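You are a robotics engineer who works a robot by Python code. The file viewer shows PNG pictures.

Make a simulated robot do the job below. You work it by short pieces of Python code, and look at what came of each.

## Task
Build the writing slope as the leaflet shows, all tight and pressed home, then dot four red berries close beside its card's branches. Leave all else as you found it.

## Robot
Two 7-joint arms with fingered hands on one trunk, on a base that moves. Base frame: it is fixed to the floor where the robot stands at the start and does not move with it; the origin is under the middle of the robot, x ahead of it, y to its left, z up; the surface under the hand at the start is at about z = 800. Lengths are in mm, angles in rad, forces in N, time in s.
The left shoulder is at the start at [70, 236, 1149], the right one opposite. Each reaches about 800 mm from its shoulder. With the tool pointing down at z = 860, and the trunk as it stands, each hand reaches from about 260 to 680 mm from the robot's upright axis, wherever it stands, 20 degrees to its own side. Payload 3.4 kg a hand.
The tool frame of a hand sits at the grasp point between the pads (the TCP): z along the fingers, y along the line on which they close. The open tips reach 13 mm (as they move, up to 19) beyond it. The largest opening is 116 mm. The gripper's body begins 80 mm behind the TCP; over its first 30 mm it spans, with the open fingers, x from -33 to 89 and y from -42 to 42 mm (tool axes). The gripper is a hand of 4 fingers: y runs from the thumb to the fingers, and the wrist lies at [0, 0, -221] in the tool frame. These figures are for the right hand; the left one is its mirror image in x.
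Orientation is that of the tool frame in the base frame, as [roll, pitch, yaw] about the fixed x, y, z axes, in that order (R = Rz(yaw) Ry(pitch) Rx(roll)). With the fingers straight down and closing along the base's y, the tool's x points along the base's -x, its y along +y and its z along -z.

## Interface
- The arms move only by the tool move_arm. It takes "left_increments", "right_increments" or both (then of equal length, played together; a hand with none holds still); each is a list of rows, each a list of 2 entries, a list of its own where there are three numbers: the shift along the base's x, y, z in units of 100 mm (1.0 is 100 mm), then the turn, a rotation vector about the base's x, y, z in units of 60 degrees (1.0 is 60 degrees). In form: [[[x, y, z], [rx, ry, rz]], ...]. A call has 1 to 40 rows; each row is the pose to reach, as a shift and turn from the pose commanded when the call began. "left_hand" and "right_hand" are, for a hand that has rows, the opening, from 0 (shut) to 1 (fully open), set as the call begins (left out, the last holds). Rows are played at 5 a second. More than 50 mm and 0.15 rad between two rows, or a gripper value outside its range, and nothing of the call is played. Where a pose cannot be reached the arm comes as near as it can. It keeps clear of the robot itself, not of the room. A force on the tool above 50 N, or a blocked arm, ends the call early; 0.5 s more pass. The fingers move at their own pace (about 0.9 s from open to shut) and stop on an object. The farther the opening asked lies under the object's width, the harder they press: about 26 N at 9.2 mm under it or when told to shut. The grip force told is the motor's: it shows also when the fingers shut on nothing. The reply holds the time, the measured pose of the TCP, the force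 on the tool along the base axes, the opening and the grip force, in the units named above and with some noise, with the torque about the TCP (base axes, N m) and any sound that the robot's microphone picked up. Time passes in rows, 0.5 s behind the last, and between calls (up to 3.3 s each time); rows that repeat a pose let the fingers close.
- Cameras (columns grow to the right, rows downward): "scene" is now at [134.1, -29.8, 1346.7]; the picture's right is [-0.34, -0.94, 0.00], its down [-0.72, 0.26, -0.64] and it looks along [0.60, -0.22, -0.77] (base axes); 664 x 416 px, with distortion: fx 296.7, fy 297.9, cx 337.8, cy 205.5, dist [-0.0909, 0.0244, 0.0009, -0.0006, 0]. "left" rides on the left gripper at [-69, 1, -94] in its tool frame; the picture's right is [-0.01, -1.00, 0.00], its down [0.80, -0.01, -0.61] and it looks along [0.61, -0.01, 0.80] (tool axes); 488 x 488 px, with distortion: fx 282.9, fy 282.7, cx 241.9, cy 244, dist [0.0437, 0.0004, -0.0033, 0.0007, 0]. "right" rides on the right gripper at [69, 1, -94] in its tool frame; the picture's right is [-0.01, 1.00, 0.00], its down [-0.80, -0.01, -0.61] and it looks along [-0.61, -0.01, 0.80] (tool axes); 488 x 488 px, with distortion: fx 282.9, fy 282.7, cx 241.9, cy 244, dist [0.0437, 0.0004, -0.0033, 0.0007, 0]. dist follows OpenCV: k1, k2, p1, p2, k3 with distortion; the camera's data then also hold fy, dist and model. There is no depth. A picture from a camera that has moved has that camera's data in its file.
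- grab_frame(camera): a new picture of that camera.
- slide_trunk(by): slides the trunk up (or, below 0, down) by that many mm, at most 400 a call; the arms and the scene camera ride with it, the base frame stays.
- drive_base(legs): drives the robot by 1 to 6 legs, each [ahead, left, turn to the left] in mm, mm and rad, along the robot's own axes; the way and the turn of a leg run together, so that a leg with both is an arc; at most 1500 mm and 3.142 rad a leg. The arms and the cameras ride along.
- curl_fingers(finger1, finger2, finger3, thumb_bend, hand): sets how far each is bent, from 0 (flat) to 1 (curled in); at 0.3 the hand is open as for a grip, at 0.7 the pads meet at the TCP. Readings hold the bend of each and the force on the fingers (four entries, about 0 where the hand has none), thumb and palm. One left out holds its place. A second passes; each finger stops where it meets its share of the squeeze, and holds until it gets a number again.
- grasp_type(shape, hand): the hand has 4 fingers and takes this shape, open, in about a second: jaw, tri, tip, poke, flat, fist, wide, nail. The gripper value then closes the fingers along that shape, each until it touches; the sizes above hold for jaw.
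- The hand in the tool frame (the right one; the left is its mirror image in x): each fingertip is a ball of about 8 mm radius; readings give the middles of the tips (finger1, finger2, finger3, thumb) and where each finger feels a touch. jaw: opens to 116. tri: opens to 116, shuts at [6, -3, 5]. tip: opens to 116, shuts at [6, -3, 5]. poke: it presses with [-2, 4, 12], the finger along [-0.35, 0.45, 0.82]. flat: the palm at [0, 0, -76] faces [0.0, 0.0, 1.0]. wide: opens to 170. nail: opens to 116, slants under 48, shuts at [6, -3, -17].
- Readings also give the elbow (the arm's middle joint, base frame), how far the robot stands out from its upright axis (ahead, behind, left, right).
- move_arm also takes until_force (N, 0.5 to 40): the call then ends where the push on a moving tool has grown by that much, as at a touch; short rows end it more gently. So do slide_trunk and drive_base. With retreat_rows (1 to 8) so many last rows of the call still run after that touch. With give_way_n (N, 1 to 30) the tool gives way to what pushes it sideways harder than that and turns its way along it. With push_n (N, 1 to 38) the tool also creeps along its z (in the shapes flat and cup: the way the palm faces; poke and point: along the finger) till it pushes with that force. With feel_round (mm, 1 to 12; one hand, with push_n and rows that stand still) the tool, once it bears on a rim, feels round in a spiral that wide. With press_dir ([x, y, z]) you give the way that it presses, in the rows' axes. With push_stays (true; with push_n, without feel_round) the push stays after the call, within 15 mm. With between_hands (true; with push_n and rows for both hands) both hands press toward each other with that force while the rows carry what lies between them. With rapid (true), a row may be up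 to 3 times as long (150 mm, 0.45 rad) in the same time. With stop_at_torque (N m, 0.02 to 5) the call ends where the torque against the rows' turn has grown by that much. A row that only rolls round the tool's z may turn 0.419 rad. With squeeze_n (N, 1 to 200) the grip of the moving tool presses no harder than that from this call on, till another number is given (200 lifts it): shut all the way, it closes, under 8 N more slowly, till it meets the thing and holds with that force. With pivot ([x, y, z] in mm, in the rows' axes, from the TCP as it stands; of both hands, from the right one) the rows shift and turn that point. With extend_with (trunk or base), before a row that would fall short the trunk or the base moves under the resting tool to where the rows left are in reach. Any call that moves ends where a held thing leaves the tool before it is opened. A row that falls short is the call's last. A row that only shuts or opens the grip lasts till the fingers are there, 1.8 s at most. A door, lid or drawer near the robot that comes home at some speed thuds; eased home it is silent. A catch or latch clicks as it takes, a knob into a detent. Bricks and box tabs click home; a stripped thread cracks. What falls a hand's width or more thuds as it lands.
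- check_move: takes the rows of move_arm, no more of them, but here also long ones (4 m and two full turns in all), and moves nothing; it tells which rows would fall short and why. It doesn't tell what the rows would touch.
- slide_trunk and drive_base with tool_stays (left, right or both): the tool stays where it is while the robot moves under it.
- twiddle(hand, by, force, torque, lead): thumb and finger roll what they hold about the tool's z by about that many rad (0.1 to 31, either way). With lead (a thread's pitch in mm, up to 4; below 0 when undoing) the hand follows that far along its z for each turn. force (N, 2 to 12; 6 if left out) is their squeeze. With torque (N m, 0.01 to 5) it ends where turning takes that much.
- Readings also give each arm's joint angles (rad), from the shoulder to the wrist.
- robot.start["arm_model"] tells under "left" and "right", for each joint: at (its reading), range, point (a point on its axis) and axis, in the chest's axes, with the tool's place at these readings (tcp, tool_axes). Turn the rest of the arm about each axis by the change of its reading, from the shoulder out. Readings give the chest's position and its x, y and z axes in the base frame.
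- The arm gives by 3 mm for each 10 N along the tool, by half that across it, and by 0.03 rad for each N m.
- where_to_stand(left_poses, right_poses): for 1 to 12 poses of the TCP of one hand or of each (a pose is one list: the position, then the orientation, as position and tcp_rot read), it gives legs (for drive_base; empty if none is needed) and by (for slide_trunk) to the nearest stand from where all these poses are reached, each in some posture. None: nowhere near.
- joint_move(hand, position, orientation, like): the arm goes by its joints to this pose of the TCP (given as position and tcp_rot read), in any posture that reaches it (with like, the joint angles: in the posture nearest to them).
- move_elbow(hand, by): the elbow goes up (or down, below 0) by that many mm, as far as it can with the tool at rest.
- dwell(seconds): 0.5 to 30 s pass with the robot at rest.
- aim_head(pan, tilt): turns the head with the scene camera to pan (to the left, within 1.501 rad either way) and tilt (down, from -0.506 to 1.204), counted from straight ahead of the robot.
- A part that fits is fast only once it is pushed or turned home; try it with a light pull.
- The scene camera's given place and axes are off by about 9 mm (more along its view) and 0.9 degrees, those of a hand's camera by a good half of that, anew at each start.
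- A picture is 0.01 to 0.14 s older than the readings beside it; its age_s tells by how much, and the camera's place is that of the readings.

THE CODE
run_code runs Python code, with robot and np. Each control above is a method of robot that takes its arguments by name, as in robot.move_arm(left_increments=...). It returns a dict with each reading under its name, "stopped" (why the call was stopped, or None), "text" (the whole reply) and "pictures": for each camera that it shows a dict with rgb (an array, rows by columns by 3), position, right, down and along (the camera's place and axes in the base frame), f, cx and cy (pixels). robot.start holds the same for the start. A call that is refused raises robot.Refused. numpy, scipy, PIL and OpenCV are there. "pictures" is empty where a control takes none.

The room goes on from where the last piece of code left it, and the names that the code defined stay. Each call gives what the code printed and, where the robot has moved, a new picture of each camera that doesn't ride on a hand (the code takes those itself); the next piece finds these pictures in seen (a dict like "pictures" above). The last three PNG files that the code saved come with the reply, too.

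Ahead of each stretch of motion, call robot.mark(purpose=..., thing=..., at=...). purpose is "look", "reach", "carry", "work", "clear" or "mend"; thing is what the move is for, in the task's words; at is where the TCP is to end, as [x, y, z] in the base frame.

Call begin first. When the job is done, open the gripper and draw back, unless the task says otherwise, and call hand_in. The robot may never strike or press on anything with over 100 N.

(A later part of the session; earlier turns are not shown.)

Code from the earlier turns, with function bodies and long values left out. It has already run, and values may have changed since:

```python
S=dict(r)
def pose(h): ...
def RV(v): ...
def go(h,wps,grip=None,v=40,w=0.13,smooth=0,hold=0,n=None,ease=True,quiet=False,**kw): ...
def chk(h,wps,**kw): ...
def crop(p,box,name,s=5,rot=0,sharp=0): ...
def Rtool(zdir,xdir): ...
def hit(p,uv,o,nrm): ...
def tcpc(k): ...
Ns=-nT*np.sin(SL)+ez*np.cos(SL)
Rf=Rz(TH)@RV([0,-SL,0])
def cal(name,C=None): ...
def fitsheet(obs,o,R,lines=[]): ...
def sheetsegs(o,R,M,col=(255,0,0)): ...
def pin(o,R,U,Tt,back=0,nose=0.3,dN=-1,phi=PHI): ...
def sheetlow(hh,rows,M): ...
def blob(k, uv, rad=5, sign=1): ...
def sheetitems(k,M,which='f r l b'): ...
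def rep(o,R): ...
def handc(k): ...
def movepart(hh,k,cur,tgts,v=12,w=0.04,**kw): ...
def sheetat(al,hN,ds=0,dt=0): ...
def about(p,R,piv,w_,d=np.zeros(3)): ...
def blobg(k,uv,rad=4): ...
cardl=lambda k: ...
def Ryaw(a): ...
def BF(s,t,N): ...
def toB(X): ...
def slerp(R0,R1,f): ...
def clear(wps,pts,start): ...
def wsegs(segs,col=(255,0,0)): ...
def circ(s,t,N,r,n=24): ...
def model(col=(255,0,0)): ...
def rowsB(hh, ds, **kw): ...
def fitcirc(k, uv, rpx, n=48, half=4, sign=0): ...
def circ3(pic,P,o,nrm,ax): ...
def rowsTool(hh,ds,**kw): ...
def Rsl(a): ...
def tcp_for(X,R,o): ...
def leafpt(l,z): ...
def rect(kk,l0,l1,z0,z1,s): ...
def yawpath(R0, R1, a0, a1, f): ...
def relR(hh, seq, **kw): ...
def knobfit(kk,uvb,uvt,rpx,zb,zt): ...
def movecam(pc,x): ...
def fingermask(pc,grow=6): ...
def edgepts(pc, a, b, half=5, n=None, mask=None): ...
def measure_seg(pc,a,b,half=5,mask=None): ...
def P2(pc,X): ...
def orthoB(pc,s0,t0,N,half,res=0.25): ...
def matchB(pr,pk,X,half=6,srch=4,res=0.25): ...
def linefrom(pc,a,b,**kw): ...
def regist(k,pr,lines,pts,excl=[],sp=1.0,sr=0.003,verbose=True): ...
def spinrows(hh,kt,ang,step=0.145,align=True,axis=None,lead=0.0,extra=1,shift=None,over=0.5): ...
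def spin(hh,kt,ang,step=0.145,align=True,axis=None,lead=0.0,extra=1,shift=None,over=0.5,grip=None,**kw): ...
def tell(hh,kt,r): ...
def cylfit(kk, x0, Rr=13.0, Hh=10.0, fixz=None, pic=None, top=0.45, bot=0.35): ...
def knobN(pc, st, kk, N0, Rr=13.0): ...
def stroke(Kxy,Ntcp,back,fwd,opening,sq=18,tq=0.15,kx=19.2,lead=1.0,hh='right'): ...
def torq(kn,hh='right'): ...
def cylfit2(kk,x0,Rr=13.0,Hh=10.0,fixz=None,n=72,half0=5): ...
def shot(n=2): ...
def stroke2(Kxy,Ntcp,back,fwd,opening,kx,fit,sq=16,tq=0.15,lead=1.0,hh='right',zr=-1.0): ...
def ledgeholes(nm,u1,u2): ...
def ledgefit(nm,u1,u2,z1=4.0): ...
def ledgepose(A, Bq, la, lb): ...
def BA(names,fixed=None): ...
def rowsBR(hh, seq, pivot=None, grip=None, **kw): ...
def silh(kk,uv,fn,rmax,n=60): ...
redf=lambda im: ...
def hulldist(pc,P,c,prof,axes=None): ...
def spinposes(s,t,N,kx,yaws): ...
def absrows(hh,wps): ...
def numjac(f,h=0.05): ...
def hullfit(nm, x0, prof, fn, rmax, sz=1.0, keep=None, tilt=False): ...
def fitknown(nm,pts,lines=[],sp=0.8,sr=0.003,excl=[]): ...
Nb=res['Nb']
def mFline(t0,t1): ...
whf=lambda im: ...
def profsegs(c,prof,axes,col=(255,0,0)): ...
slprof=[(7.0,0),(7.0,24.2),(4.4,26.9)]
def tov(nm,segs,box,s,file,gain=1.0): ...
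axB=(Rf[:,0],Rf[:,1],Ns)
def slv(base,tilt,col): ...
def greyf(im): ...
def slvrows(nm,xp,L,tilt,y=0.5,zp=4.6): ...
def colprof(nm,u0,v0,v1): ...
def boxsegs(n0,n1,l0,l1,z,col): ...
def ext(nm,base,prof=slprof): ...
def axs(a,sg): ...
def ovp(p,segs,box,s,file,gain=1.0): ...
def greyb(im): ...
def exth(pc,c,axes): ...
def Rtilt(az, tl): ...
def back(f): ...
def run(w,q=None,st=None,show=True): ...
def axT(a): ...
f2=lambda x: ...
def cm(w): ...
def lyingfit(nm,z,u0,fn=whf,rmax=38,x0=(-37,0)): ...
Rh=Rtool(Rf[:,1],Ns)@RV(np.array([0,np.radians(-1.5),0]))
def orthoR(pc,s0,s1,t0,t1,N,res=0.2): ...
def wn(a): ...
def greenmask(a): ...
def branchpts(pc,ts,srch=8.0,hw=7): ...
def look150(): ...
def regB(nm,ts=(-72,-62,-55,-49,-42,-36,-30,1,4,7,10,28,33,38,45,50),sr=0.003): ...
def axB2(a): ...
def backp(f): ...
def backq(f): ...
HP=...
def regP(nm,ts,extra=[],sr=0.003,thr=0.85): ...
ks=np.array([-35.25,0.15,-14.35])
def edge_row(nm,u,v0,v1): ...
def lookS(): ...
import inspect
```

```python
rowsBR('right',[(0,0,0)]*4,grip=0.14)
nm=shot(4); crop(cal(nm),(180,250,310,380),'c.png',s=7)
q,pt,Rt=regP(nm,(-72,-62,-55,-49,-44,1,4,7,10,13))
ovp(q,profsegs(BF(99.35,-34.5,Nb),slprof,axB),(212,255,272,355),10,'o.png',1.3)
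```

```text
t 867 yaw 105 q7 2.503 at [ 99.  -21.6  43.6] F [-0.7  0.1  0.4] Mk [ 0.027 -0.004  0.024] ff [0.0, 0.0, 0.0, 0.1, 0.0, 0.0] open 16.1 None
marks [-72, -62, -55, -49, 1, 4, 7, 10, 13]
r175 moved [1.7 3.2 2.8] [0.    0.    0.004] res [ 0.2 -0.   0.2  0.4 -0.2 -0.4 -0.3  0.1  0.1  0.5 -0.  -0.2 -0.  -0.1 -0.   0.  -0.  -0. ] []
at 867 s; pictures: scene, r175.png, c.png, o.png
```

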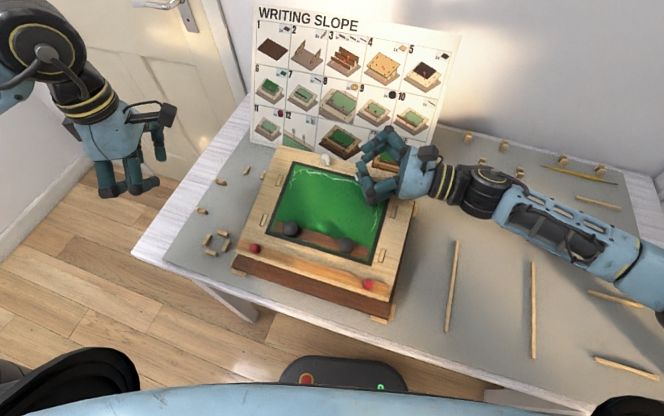

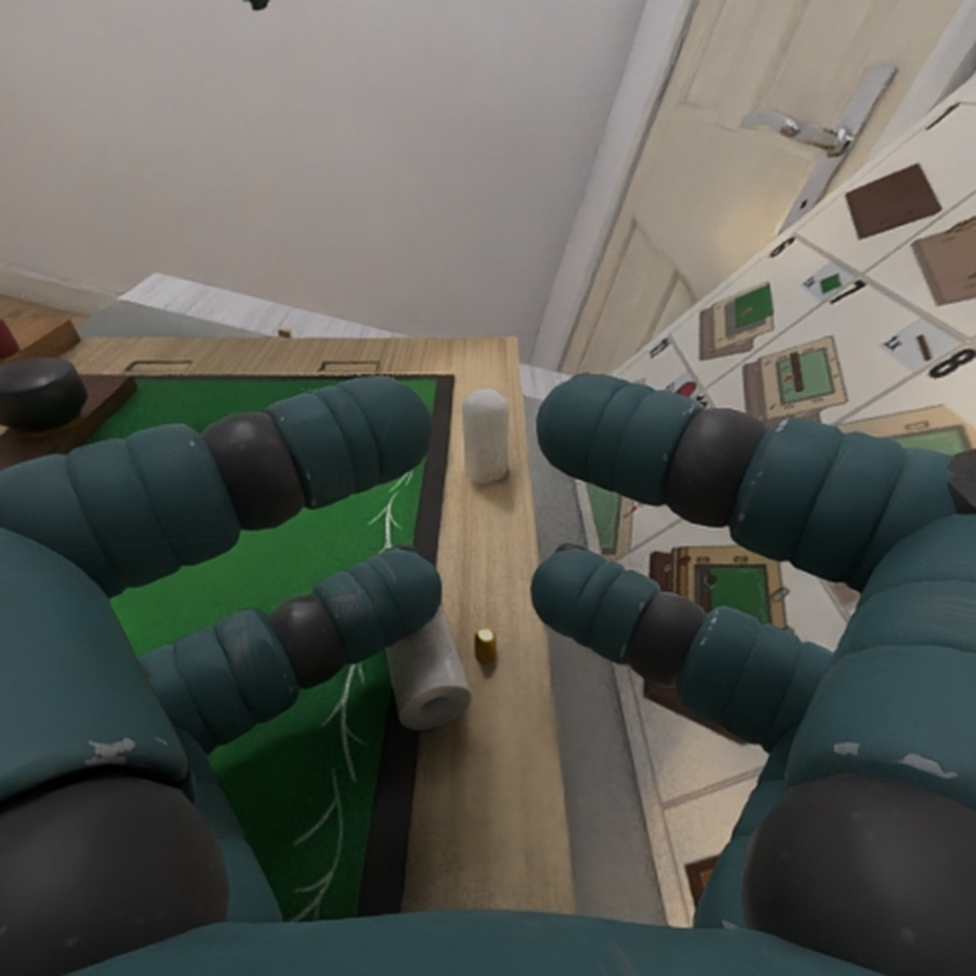

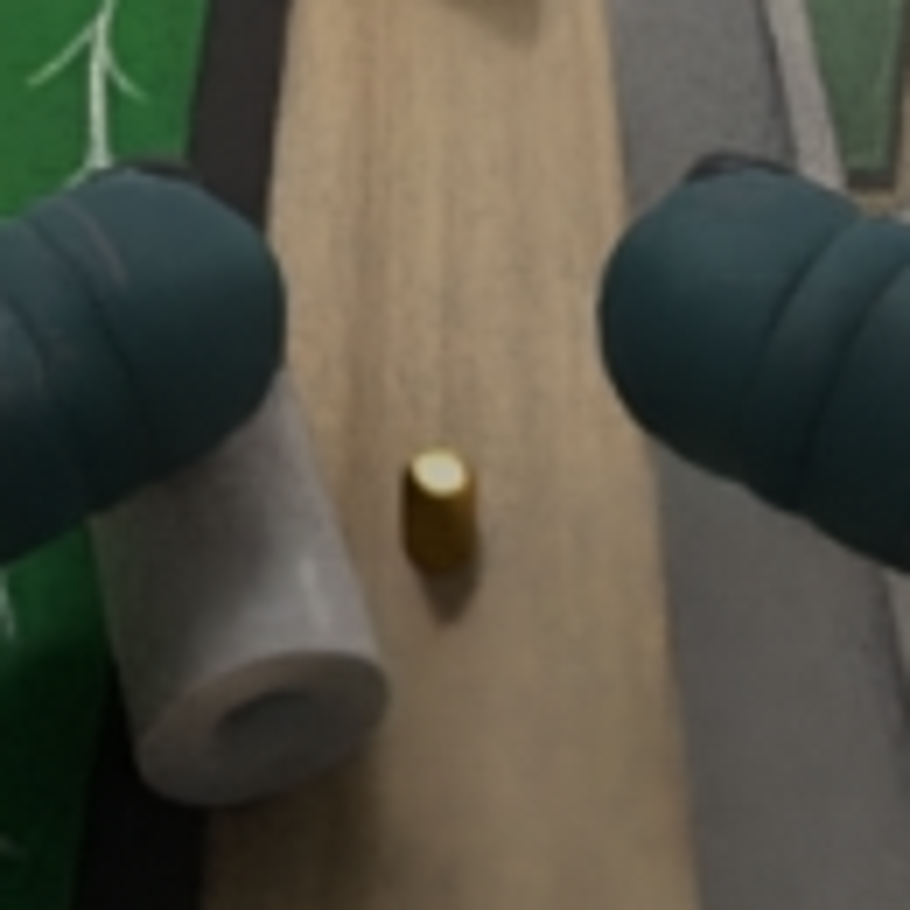

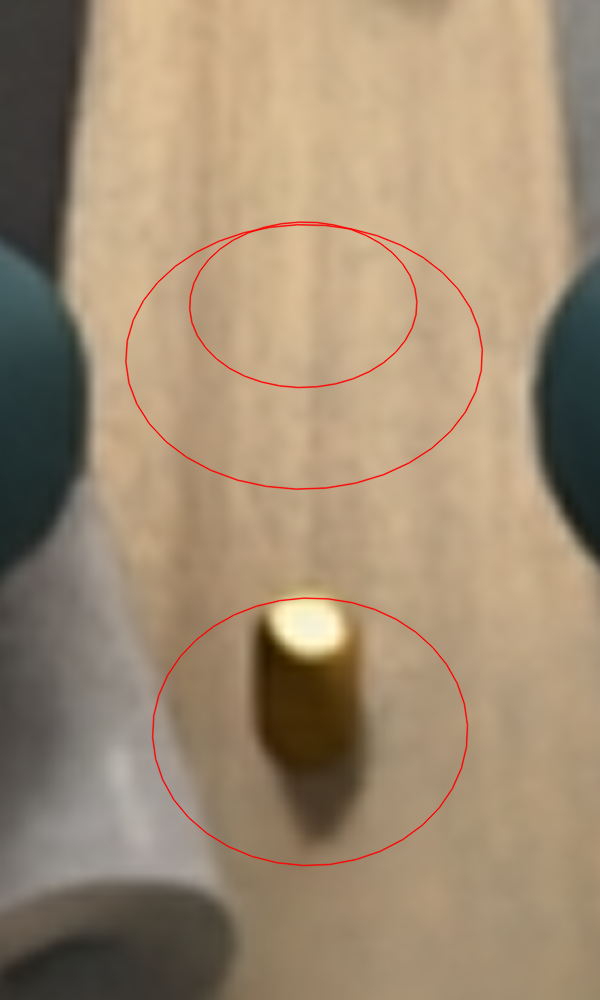

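```python
import linecache
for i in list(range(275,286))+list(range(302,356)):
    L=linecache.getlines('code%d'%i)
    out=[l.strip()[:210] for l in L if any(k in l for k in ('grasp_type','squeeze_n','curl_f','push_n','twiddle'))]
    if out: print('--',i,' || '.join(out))
print(slprof)
```

```text
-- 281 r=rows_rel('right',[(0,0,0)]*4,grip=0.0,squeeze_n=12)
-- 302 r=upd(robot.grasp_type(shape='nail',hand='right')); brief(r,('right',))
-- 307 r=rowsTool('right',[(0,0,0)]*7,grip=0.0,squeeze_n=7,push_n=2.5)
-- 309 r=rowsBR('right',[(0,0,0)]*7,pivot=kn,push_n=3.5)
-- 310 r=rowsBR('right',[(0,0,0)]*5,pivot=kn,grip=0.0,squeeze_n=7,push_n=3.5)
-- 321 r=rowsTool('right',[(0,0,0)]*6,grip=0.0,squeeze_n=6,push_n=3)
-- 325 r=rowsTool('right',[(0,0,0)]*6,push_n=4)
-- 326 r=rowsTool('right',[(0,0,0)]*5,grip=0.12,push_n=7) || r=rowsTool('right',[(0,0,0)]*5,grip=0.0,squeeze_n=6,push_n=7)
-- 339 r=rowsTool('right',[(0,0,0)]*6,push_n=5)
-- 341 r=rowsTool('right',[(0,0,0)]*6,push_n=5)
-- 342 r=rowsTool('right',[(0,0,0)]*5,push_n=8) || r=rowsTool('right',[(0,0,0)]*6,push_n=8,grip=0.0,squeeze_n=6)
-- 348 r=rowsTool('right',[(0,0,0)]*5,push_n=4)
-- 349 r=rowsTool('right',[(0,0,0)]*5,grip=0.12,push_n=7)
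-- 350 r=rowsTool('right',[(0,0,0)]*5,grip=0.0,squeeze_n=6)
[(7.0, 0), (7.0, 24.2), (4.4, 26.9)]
at 867 s; pictures: none, as the robot has not moved
```

```python
from PIL import Image,ImageDraw
def mont(names,box=(150,150,340,340),s=2,file='m.png',cols=4):
    ims=[]
    for n_ in names:
        a=np.clip(cal(n_)['rgb'],0,255).astype(np.uint8)
        im=Image.fromarray(a).crop(box).resize(((box[2]-box[0])*s,(box[3]-box[1])*s),Image.BICUBIC)
        ImageDraw.Draw(im).text((4,4),n_,fill=(255,255,0)); ims.append(im)
    w,hh=ims[0].size; rows=(len(ims)+cols-1)//cols
    M=Image.new('RGB',(w*cols,hh*rows))
    for i,im in enumerate(ims): M.paste(im,((i%cols)*w,(i//cols)*hh))
    M.save(file)
mont(['r%d'%i for i in range(116,128)],file='m1.png')
mont(['r%d'%i for i in range(128,140)],box=(150,190,340,380),file='m2.png')
mont(['r%d'%i for i in range(148,160)],box=(150,190,340,380),file='m3.png')
```

```text
at 867 s; pictures: m1.png, m2.png, m3.png
```

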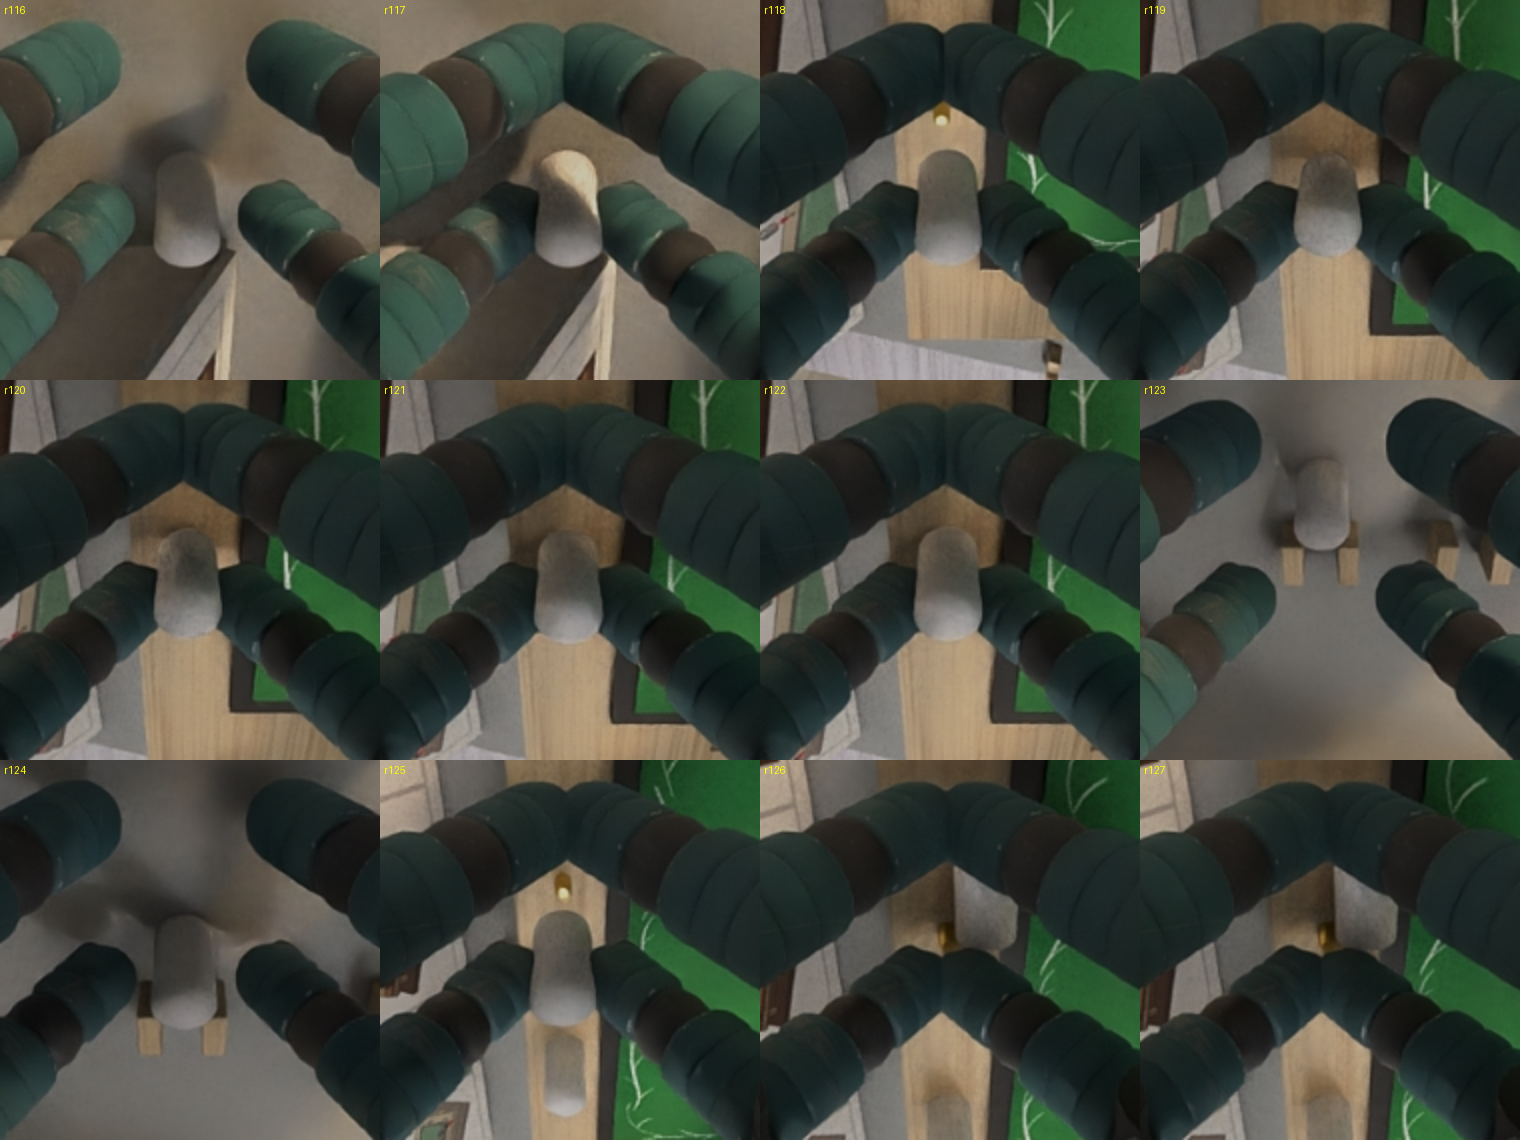

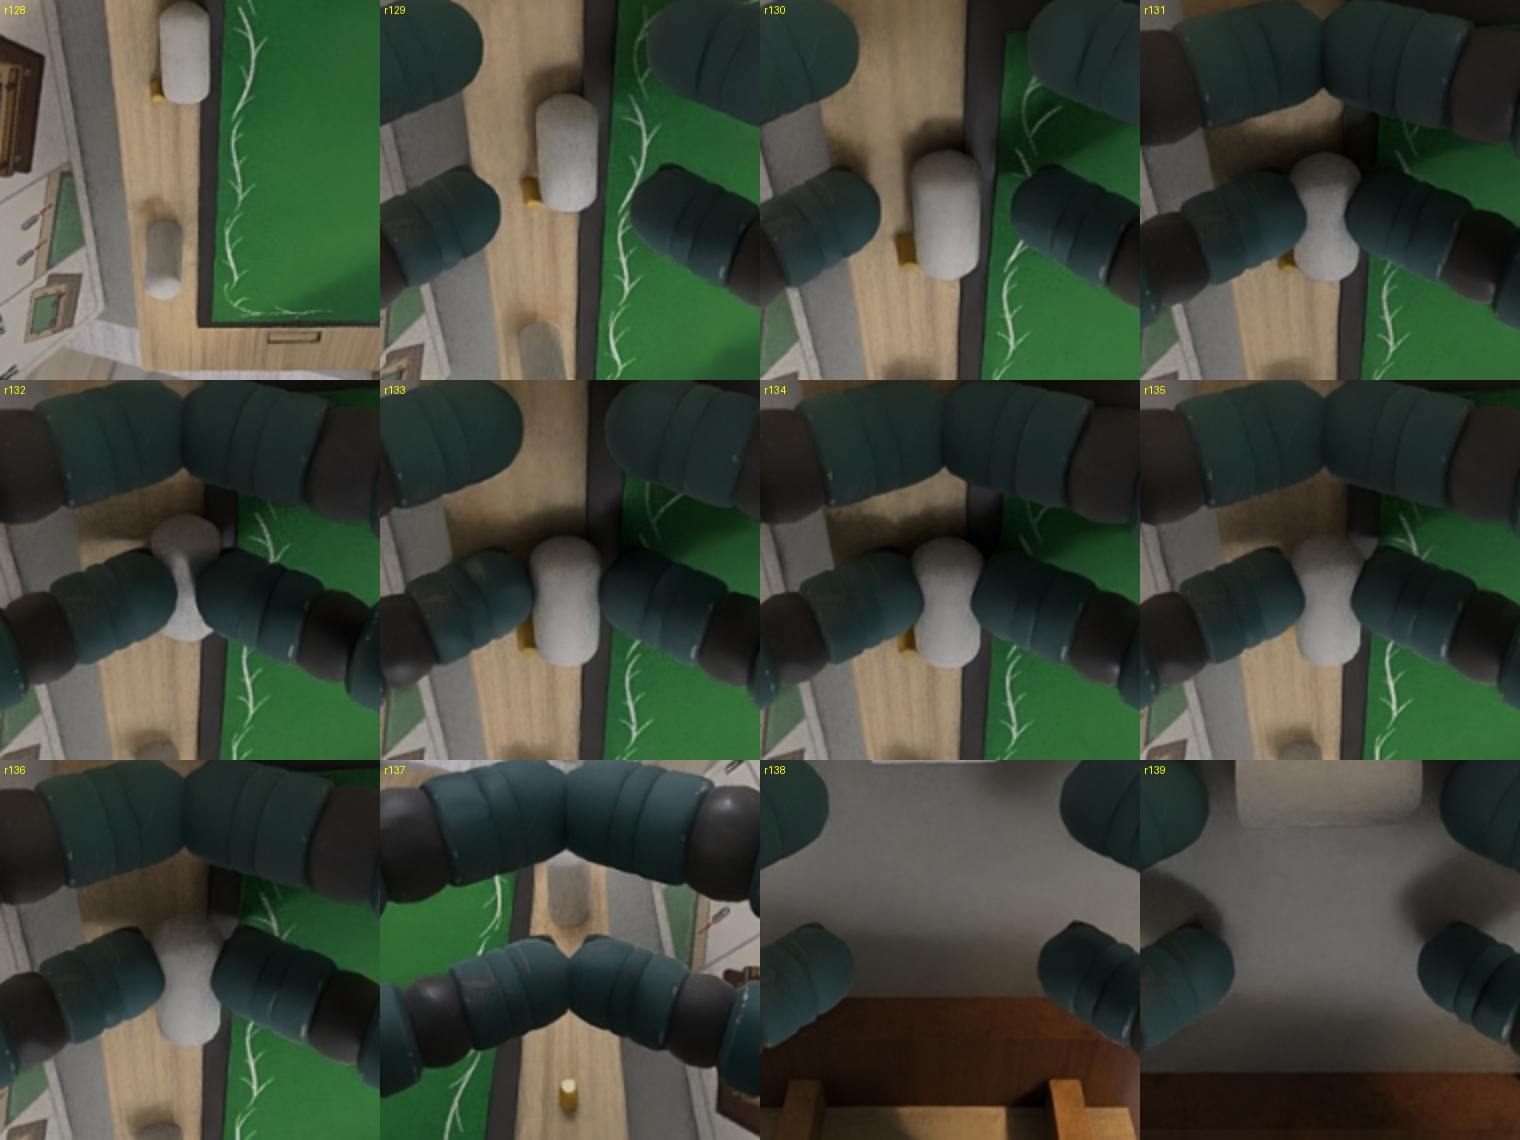

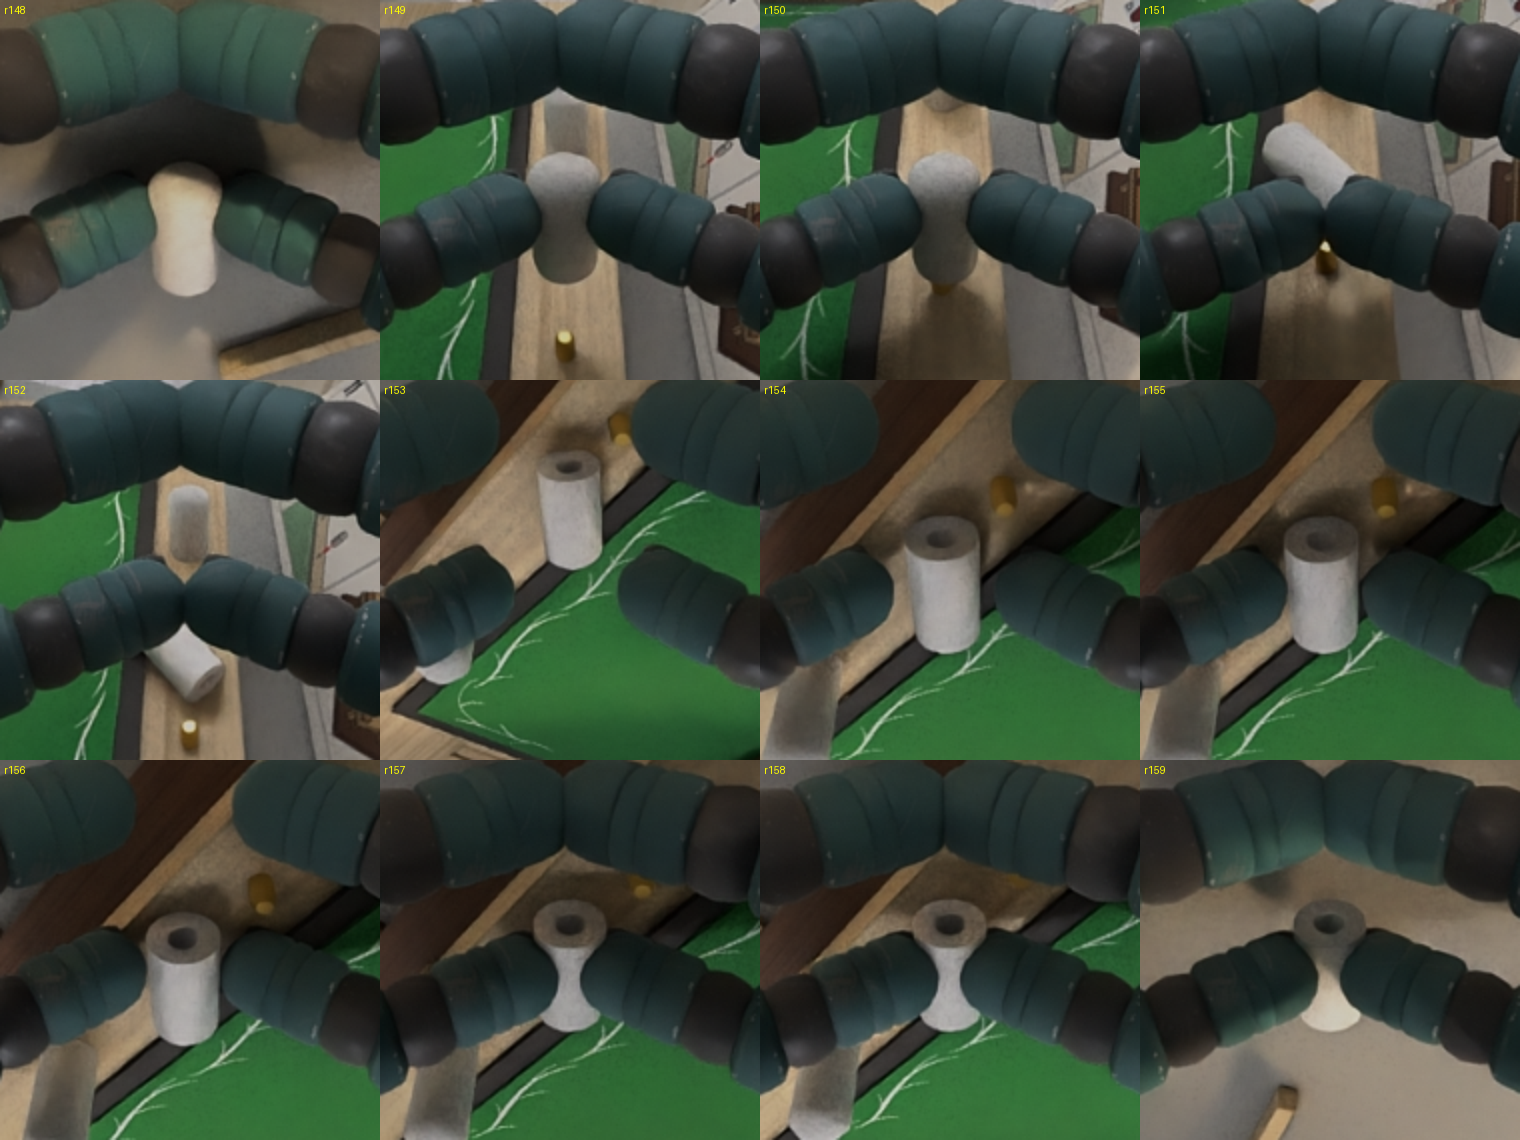

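```python
kt1=np.array([-17.2,0.5,19.0])
for n_ in ['r118','r119','r120','r121','r122','r125','r126']:
    p_,R_=tcpc(n_); print(n_,toB(p_+R_@kt1).round(1))
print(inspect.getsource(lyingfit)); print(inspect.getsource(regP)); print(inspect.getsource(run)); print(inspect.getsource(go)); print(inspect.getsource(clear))
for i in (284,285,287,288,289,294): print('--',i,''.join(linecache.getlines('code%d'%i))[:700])
```

```text
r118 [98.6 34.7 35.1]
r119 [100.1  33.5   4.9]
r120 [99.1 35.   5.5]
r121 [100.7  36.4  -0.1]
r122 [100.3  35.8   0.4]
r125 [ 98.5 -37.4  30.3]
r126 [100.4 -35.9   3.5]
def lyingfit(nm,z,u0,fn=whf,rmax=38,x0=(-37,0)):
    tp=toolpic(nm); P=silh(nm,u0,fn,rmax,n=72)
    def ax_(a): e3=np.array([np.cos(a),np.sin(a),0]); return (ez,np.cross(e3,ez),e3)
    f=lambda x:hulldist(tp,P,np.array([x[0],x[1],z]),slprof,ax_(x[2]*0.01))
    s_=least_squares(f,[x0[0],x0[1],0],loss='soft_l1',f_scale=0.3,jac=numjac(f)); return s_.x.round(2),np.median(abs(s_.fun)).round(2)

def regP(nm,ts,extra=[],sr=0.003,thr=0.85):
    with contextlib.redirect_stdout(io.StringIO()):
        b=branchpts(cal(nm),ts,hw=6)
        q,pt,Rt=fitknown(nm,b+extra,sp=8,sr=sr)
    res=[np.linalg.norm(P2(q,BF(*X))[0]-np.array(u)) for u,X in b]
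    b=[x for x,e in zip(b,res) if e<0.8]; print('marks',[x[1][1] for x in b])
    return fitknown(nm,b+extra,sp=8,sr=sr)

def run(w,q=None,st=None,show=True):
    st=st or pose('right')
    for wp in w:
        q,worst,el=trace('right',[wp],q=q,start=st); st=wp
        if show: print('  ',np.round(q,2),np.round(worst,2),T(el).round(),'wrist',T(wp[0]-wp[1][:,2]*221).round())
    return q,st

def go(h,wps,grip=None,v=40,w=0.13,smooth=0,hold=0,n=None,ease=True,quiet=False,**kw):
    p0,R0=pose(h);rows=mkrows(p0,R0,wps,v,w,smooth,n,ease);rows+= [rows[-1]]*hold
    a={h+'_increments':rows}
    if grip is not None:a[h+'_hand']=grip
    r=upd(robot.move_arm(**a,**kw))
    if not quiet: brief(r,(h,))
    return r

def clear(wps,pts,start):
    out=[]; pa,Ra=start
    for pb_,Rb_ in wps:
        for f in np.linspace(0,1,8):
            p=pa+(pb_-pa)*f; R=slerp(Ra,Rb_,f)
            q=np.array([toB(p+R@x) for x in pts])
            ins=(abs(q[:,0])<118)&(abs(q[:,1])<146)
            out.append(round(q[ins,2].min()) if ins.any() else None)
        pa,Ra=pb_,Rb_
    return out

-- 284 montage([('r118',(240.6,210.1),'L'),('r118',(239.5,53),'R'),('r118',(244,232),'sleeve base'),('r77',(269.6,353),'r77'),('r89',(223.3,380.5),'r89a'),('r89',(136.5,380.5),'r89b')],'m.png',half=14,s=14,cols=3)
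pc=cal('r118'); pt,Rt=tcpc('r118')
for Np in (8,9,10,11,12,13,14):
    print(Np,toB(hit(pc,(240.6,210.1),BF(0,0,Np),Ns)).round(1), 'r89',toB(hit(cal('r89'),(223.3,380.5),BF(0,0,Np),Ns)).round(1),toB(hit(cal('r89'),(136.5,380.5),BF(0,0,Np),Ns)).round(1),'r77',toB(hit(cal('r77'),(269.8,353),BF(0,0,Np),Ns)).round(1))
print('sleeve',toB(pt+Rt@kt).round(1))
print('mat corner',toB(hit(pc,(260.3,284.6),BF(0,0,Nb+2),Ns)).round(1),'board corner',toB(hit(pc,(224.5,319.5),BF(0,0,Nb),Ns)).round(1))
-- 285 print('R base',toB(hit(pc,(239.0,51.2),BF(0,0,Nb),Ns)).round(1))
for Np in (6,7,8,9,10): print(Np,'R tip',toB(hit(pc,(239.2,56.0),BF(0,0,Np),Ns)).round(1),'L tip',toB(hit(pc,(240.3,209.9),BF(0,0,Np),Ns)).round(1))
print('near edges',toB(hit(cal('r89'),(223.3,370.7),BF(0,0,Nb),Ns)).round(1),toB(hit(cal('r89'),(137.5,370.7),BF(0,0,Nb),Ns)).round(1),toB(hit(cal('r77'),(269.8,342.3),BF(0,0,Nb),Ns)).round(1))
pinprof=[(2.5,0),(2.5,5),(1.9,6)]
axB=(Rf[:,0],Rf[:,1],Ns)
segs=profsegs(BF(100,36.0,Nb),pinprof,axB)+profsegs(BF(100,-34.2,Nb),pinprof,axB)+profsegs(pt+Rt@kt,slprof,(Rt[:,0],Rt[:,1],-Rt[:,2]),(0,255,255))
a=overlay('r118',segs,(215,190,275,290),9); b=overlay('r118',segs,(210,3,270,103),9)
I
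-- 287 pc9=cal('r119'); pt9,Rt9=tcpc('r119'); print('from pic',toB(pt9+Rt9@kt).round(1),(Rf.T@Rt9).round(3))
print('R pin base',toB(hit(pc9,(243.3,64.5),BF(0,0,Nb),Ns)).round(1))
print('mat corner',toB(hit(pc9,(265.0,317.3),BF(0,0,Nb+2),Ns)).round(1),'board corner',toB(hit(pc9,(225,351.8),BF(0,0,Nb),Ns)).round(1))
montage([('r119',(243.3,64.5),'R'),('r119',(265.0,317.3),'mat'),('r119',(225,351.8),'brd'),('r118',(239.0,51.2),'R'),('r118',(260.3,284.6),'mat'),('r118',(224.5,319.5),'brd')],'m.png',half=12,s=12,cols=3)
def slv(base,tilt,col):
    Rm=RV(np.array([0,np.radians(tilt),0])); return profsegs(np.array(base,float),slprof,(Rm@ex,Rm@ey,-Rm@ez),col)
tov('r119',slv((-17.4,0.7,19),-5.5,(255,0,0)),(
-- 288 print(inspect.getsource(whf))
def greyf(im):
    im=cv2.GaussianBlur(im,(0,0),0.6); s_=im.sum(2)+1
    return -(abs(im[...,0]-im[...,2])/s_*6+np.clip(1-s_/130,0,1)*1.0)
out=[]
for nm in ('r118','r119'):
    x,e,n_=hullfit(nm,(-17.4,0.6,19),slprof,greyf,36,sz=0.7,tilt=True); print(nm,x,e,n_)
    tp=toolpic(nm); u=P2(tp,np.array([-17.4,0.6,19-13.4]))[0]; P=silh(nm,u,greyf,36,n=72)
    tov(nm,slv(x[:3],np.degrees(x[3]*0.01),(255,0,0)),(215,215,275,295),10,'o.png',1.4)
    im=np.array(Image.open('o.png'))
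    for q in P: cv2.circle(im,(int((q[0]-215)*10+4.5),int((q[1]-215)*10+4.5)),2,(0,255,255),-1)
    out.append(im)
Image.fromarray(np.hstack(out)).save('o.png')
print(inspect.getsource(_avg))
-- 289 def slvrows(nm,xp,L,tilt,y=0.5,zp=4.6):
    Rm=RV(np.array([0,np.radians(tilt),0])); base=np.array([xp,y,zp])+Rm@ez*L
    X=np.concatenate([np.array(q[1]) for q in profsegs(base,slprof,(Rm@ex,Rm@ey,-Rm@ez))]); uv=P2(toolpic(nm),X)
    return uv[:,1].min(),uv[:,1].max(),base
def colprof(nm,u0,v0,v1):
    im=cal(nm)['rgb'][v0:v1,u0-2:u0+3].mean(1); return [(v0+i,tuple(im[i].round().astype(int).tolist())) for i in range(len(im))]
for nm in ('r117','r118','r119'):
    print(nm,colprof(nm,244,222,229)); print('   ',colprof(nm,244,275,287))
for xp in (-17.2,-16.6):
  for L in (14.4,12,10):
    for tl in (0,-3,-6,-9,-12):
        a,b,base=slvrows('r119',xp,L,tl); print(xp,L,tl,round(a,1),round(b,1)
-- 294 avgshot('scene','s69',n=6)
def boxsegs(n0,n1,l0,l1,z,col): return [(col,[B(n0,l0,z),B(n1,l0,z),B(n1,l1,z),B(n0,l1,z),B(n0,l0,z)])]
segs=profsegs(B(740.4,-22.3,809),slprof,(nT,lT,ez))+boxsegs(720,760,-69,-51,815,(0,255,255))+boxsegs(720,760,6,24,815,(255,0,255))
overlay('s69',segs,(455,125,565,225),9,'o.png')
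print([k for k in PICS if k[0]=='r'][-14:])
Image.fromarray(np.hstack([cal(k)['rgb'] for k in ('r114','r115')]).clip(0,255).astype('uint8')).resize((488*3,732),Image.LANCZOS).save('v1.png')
at 867 s; pictures: none, as the robot has not moved
```

```python
nm=shot(6)
q6,pt6,Rt6=regP(nm,(-72,-62,-55,-49,-44,1,4,7,10,13))
crop(cal(nm),(180,285,260,375),'c.png',s=11)
def lyax(az,el):
    a=np.radians(az); e=np.radians(el)
    e3=Rf@np.array([np.sin(a)*np.cos(e),np.cos(a)*np.cos(e),np.sin(e)]); e1=np.cross(e3,Ns); e1/=np.linalg.norm(e1); return (e1,np.cross(e3,e1),e3)
print(toB(hit(q6,(217.5,354.0),BF(0,0,Nb+7),Ns)).round(2))
cb=hit(q6,(217.5,354.0),BF(0,0,Nb+7),Ns)
ovp(q6,profsegs(cb,slprof,lyax(-17,2))+profsegs(cb,[(2.9,0)],lyax(-17,2),(0,255,255)),(180,285,260,375),11,'o.png',1.3)
```

```text
marks [-72, -62, -55, -49, 1, 4, 7, 10, 13]
r176 moved [1.7 3.2 2.8] [0.    0.    0.004] res [ 0.2 -0.   0.2  0.4 -0.2 -0.4 -0.3  0.1  0.1  0.5 -0.  -0.2 -0.  -0.1 -0.   0.  -0.  -0. ] []
[ 89.88 -51.57   8.93]
at 867 s; pictures: r176.png, c.png, o.png
```

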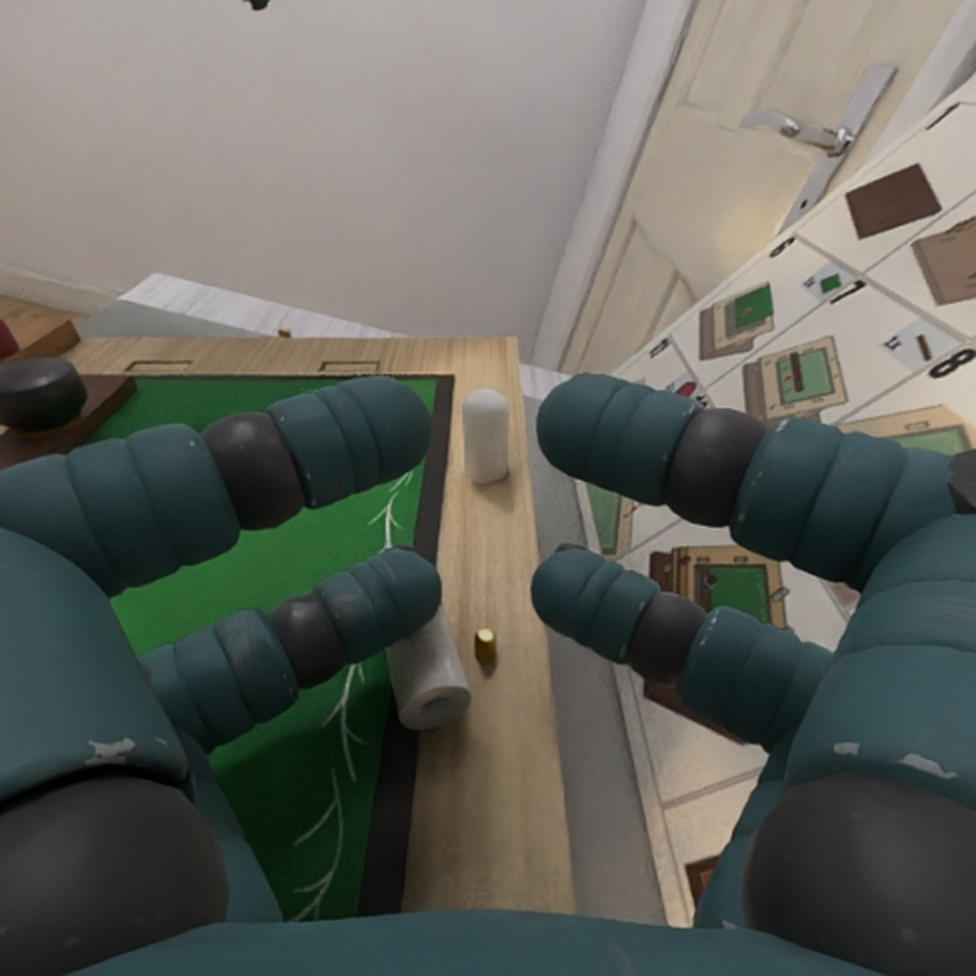

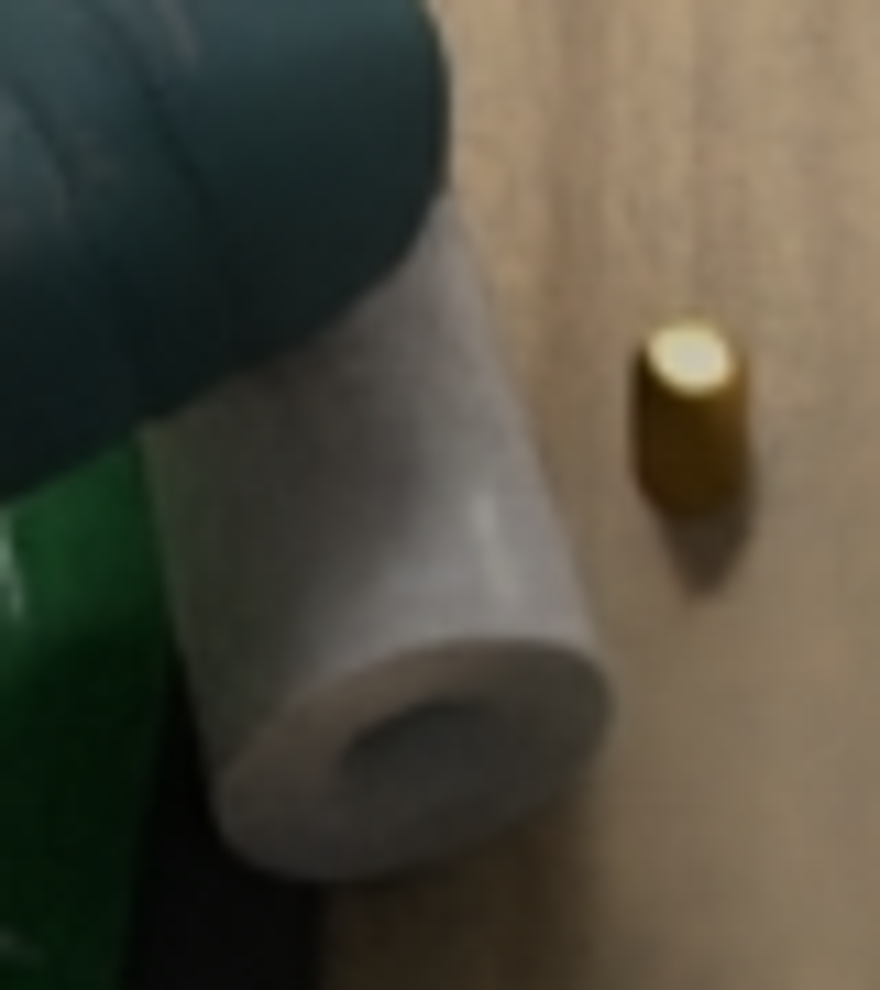

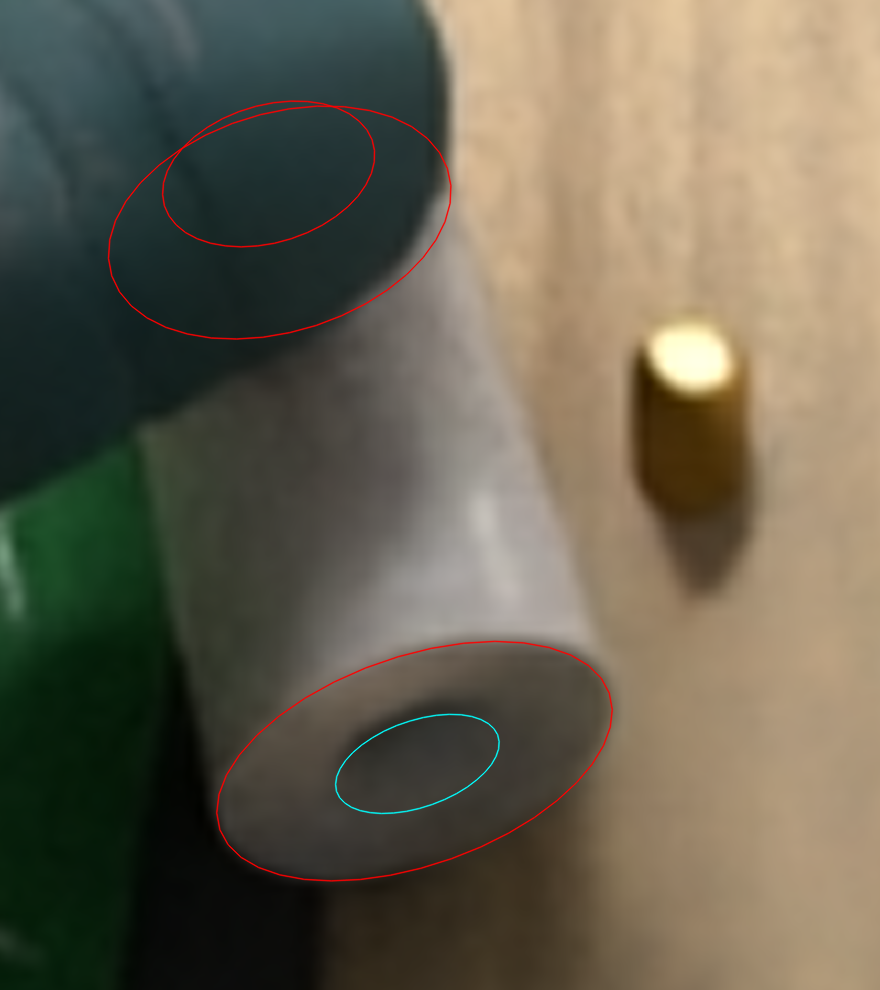

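```python
def Rv(az=0,roll=0,pitch=0):
    R=RV(Ns*np.radians(-az))@Rtool(-Ns,Rf[:,1])
    R=RV(R[:,0]*np.radians(roll))@R
    return RV(R[:,1]*np.radians(pitch))@R
print((Rf.T@Rv(-12)).round(2)); print((Rf.T@Rv(0,0,90)).round(2)); print((Rf.T@Rh).round(2))
p0,R0=pose('right'); print(toB(p0).round(1))
R1=Rv(-12)
wps=[(p0+Ns*14,R0),(BF(95,-20,78),slerp(R0,R1,0.25)),(BF(82,-15,82),slerp(R0,R1,0.6)),(BF(66,-8,66),R1)]
run(wps+[(BF(56,-2,20),R1),(BF(90,-30,17),Rv(0,6))])
print(clear(wps,HP,(p0,R0)))
r=chk('right',wps,v=30,w=0.13,smooth=1); print(r['text'][:400])
```

```text
[[-0.21  0.98 -0.  ]
 [ 0.98  0.21  0.  ]
 [ 0.   -0.   -1.  ]]
[[ 0.  1. -0.]
 [-0. -0.  1.]
 [ 1. -0.  0.]]
[[ 0.    1.   -0.  ]
 [ 0.03 -0.    1.  ]
 [ 1.   -0.   -0.03]]
[ 99.  -21.6  43.6]
   [ 0.87  0.88 -1.32  1.85 -0.12  0.41  2.46] [0.02 0.54] [ 399. -227. 1034.] wrist [532.  41. 970.]
   [ 1.85  0.84 -2.15  2.09  0.37  0.07  2.41] [0.03 0.41] [ 439. -211. 1195.] wrist [ 508.   59. 1072.]
   [ 2.66  0.02 -2.57  2.09  0.99  0.18  2.58] [56.1  0. ] [ 346.  -29. 1386.] wrist [ 472.  139. 1164.]
   [ 2.97 -0.4  -2.57  1.82  0.65  0.69  3.  ] [259.8   0. ] [ 242.   59. 1392.] wrist [ 441.  275. 1182.]
   [ 2.97 -0.4  -2.57  1.83  0.71  0.59  3.  ] [297.2   0. ] [ 242.   59. 1392.] wrist [ 444.  281. 1135.]
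   [ 2.94 -0.4  -2.57  1.8   0.73  0.69  3.  ] [367.42   0.  ] [ 249.   61. 1390.] wrist [ 500.  253. 1146.]
[11, 13, 15, 17, 19, 21, 23, 25, 25, 32, 36, 40, 44, 49, 53, 57, 57, 59, 61, 63, 66, 68, 70, 73, 73, 73, 73, 73, 73, 74, 74, 74]
14 rows: every row is in reach
right fingertips at the last pose, as now bent (base frame): [[426.0, 401.0, 988.0], [442.0, 366.0, 990.0], [414.0, 353.0, 982.0], [398.0, 388.0, 980.0]]
every row is in reach
right fingertips at the last pose, as now bent (base frame): [[426.0, 401.0, 988.0], [442.0, 366.0, 990.0], [414.0, 353.0, 982.0], [398.0, 388.0, 980.0]]
at 867 s; pictures: scene
```

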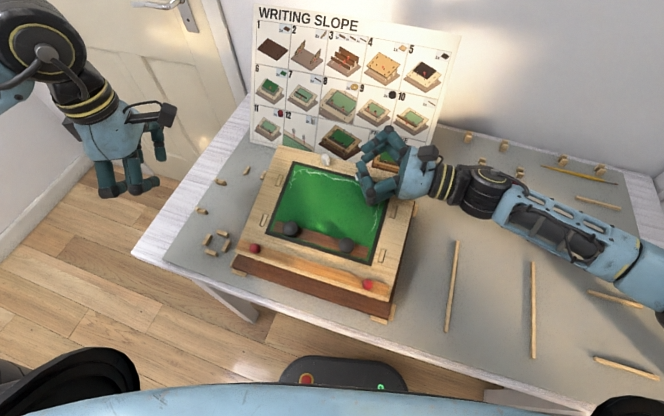

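```python
am=robot.start['arm_model']['right']
print(np.round(am['range'],2).tolist()); print(np.round(S['right_joint angles'],2))
p0,R0=pose('right')
for azv in (60,90,120):
    print('via az',azv)
    Rm=Rv(azv)
    wps=[(p0+Ns*20,R0)]+[(BF(92,-25,85),slerp(R0,Rm,f_)) for f_ in (0.33,0.66,1)]+[(BF(66,-8,66),Rv(-12))]
    run(wps+[(BF(56,-2,20),Rv(-12))])
```

```text
[[-1.15, 2.97], [-0.4, 2.57], [-2.57, 2.57], [0.03, 2.51], [-2.86, 2.86], [-2.01, 2.01], [-3.0, 3.0]]
[ 0.79  0.85 -1.25  1.83 -0.21  0.43  2.5 ]
via az 60
   [ 0.88  0.89 -1.33  1.87 -0.11  0.4   2.47] [0.02 0.53] [ 399. -228. 1037.] wrist [530.  41. 976.]
   [ 1.23  0.95 -1.48  2.29  0.65 -0.52  2.23] [0.02 0.22] [ 420. -235. 1096.] wrist [ 450.   69. 1084.]
   [ 1.19  0.55 -1.19  2.19  0.87 -1.44  2.41] [0.02 0.21] [ 459. -138. 1073.] wrist [ 428.  151. 1165.]
   [ 1.55  0.21 -1.39  1.71  1.31 -1.78  2.72] [0.02 0.21] [ 478.  -42. 1155.] wrist [ 462.  258. 1207.]
   [ 1.81  0.15 -1.71  1.71  1.53 -1.49  1.57] [0.02 0.28] [ 469.  -26. 1216.] wrist [ 441.  275. 1182.]
   [ 1.72  0.12 -1.77  1.68  1.44 -1.43  1.59] [0.01 0.52] [ 471.  -17. 1191.] wrist [ 444.  281. 1135.]
via az 90
   [ 0.88  0.89 -1.33  1.87 -0.11  0.4   2.47] [0.02 0.53] [ 399. -228. 1037.] wrist [530.  41. 976.]
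   [ 0.75  0.85 -1.06  2.33  0.51 -0.7   2.24] [0.02 0.18] [ 389. -226. 1019.] wrist [ 431.   71. 1073.]
   [ 0.69  0.24 -0.83  2.23  0.4  -1.77  2.43] [0.02 0.16] [398. -75. 959.] wrist [ 408.  157. 1156.]
   [ 1.22  0.09 -1.06  1.71  0.94 -2.01  3.  ] [47.87  0.  ] [ 461.  -15. 1073.] wrist [ 462.  258. 1207.]
   [ 1.8   0.15 -1.7   1.71  1.53 -1.5   1.57] [22.97  0.  ] [ 469.  -27. 1214.] wrist [ 441.  275. 1182.]
   [ 1.72  0.12 -1.77  1.68  1.44 -1.43  1.59] [0.01 0.52] [ 471.  -17. 1190.] wrist [ 444.  281. 1135.]
via az 120
   [ 0.88  0.89 -1.33  1.87 -0.11  0.4   2.47] [0.02 0.53] [ 399. -228. 1037.] wrist [530.  41. 976.]
   [ 0.33  0.64 -0.76  2.37  0.36 -0.8   2.16] [0.02 0.15] [ 331. -196.  943.] wrist [ 412.   76. 1057.]
   [ 0.3  -0.15 -0.69  2.25 -0.18 -1.8   2.32] [0.03 0.12] [290.   6. 906.] wrist [ 387.  167. 1146.]
   [ 0.64 -0.4  -0.48  1.73 -0.41 -2.01  2.68] [169.78   0.  ] [341.  80. 972.] wrist [ 462.  258. 1207.]
   [ 1.66  0.16 -1.56  1.71  1.4  -1.63  1.56] [174.73   0.  ] [ 475.  -28. 1178.] wrist [ 441.  275. 1182.]
   [ 1.63  0.14 -1.68  1.68  1.36 -1.52  1.58] [0.01 0.44] [ 474.  -20. 1168.] wrist [ 444.  281. 1135.]
at 867 s; pictures: none, as the robot has not moved
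```

```python
R1=Rv(-12)
wps=[(p0+Ns*16,R0),(BF(95,-22,80),slerp(R0,Rv(55),0.28)),(BF(84,-16,84),slerp(R0,Rv(25),0.6)),(BF(66,-8,70),R1)]
run(wps+[(BF(56,-2,20),R1),(BF(90,-30,17),Rv(0,6))])
print(clear(wps,HP,(p0,R0)))
r=chk('right',wps,v=30,w=0.13,smooth=1); print(r['text'][:100])
```

```text
[ 0.88  0.88 -1.32  1.86 -0.11  0.4   2.46] [0.02 0.54] [ 399. -227. 1035.] wrist [532.  41. 972.]
   [ 1.33  0.96 -1.63  2.23  0.6  -0.34  2.24] [0.02 0.28] [ 422. -236. 1110.] wrist [ 465.   63. 1068.]
   [ 1.46  0.67 -1.45  2.17  1.09 -1.09  2.02] [0.01 0.26] [ 463. -165. 1132.] wrist [ 446.  138. 1158.]
   [ 1.76  0.16 -1.65  1.71  1.49 -1.55  1.57] [0.01 0.37] [ 471.  -27. 1204.] wrist [ 440.  275. 1186.]
   [ 1.69  0.13 -1.74  1.68  1.41 -1.46  1.59] [0.01 0.51] [ 473.  -19. 1182.] wrist [ 444.  281. 1135.]
   [ 1.66  0.24 -1.7   1.62  1.5  -1.47  1.61] [0.01 0.54] [ 478.  -49. 1177.] wrist [ 500.  253. 1146.]
[11, 13, 16, 18, 20, 22, 25, 27, 27, 36, 40, 43, 47, 50, 54, 57, 57, 59, 62, 64, 66, 69, 71, 74, 74, 75, 76, 76, 77, 77, 78, 78]
16 rows: every row is in reach
right fingertips at the last pose, as now bent (base frame): [[425.0, 401.0, 992.0], [441.0, 366.0, 994.0], [413.0, 353.0, 986.0], [397.0, 388.0, 984.0]]
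every row is in reach
right fingertips at the last pose, as now bent (base frame): [[425.0, 401.0, 9
at 867 s; pictures: scene
```

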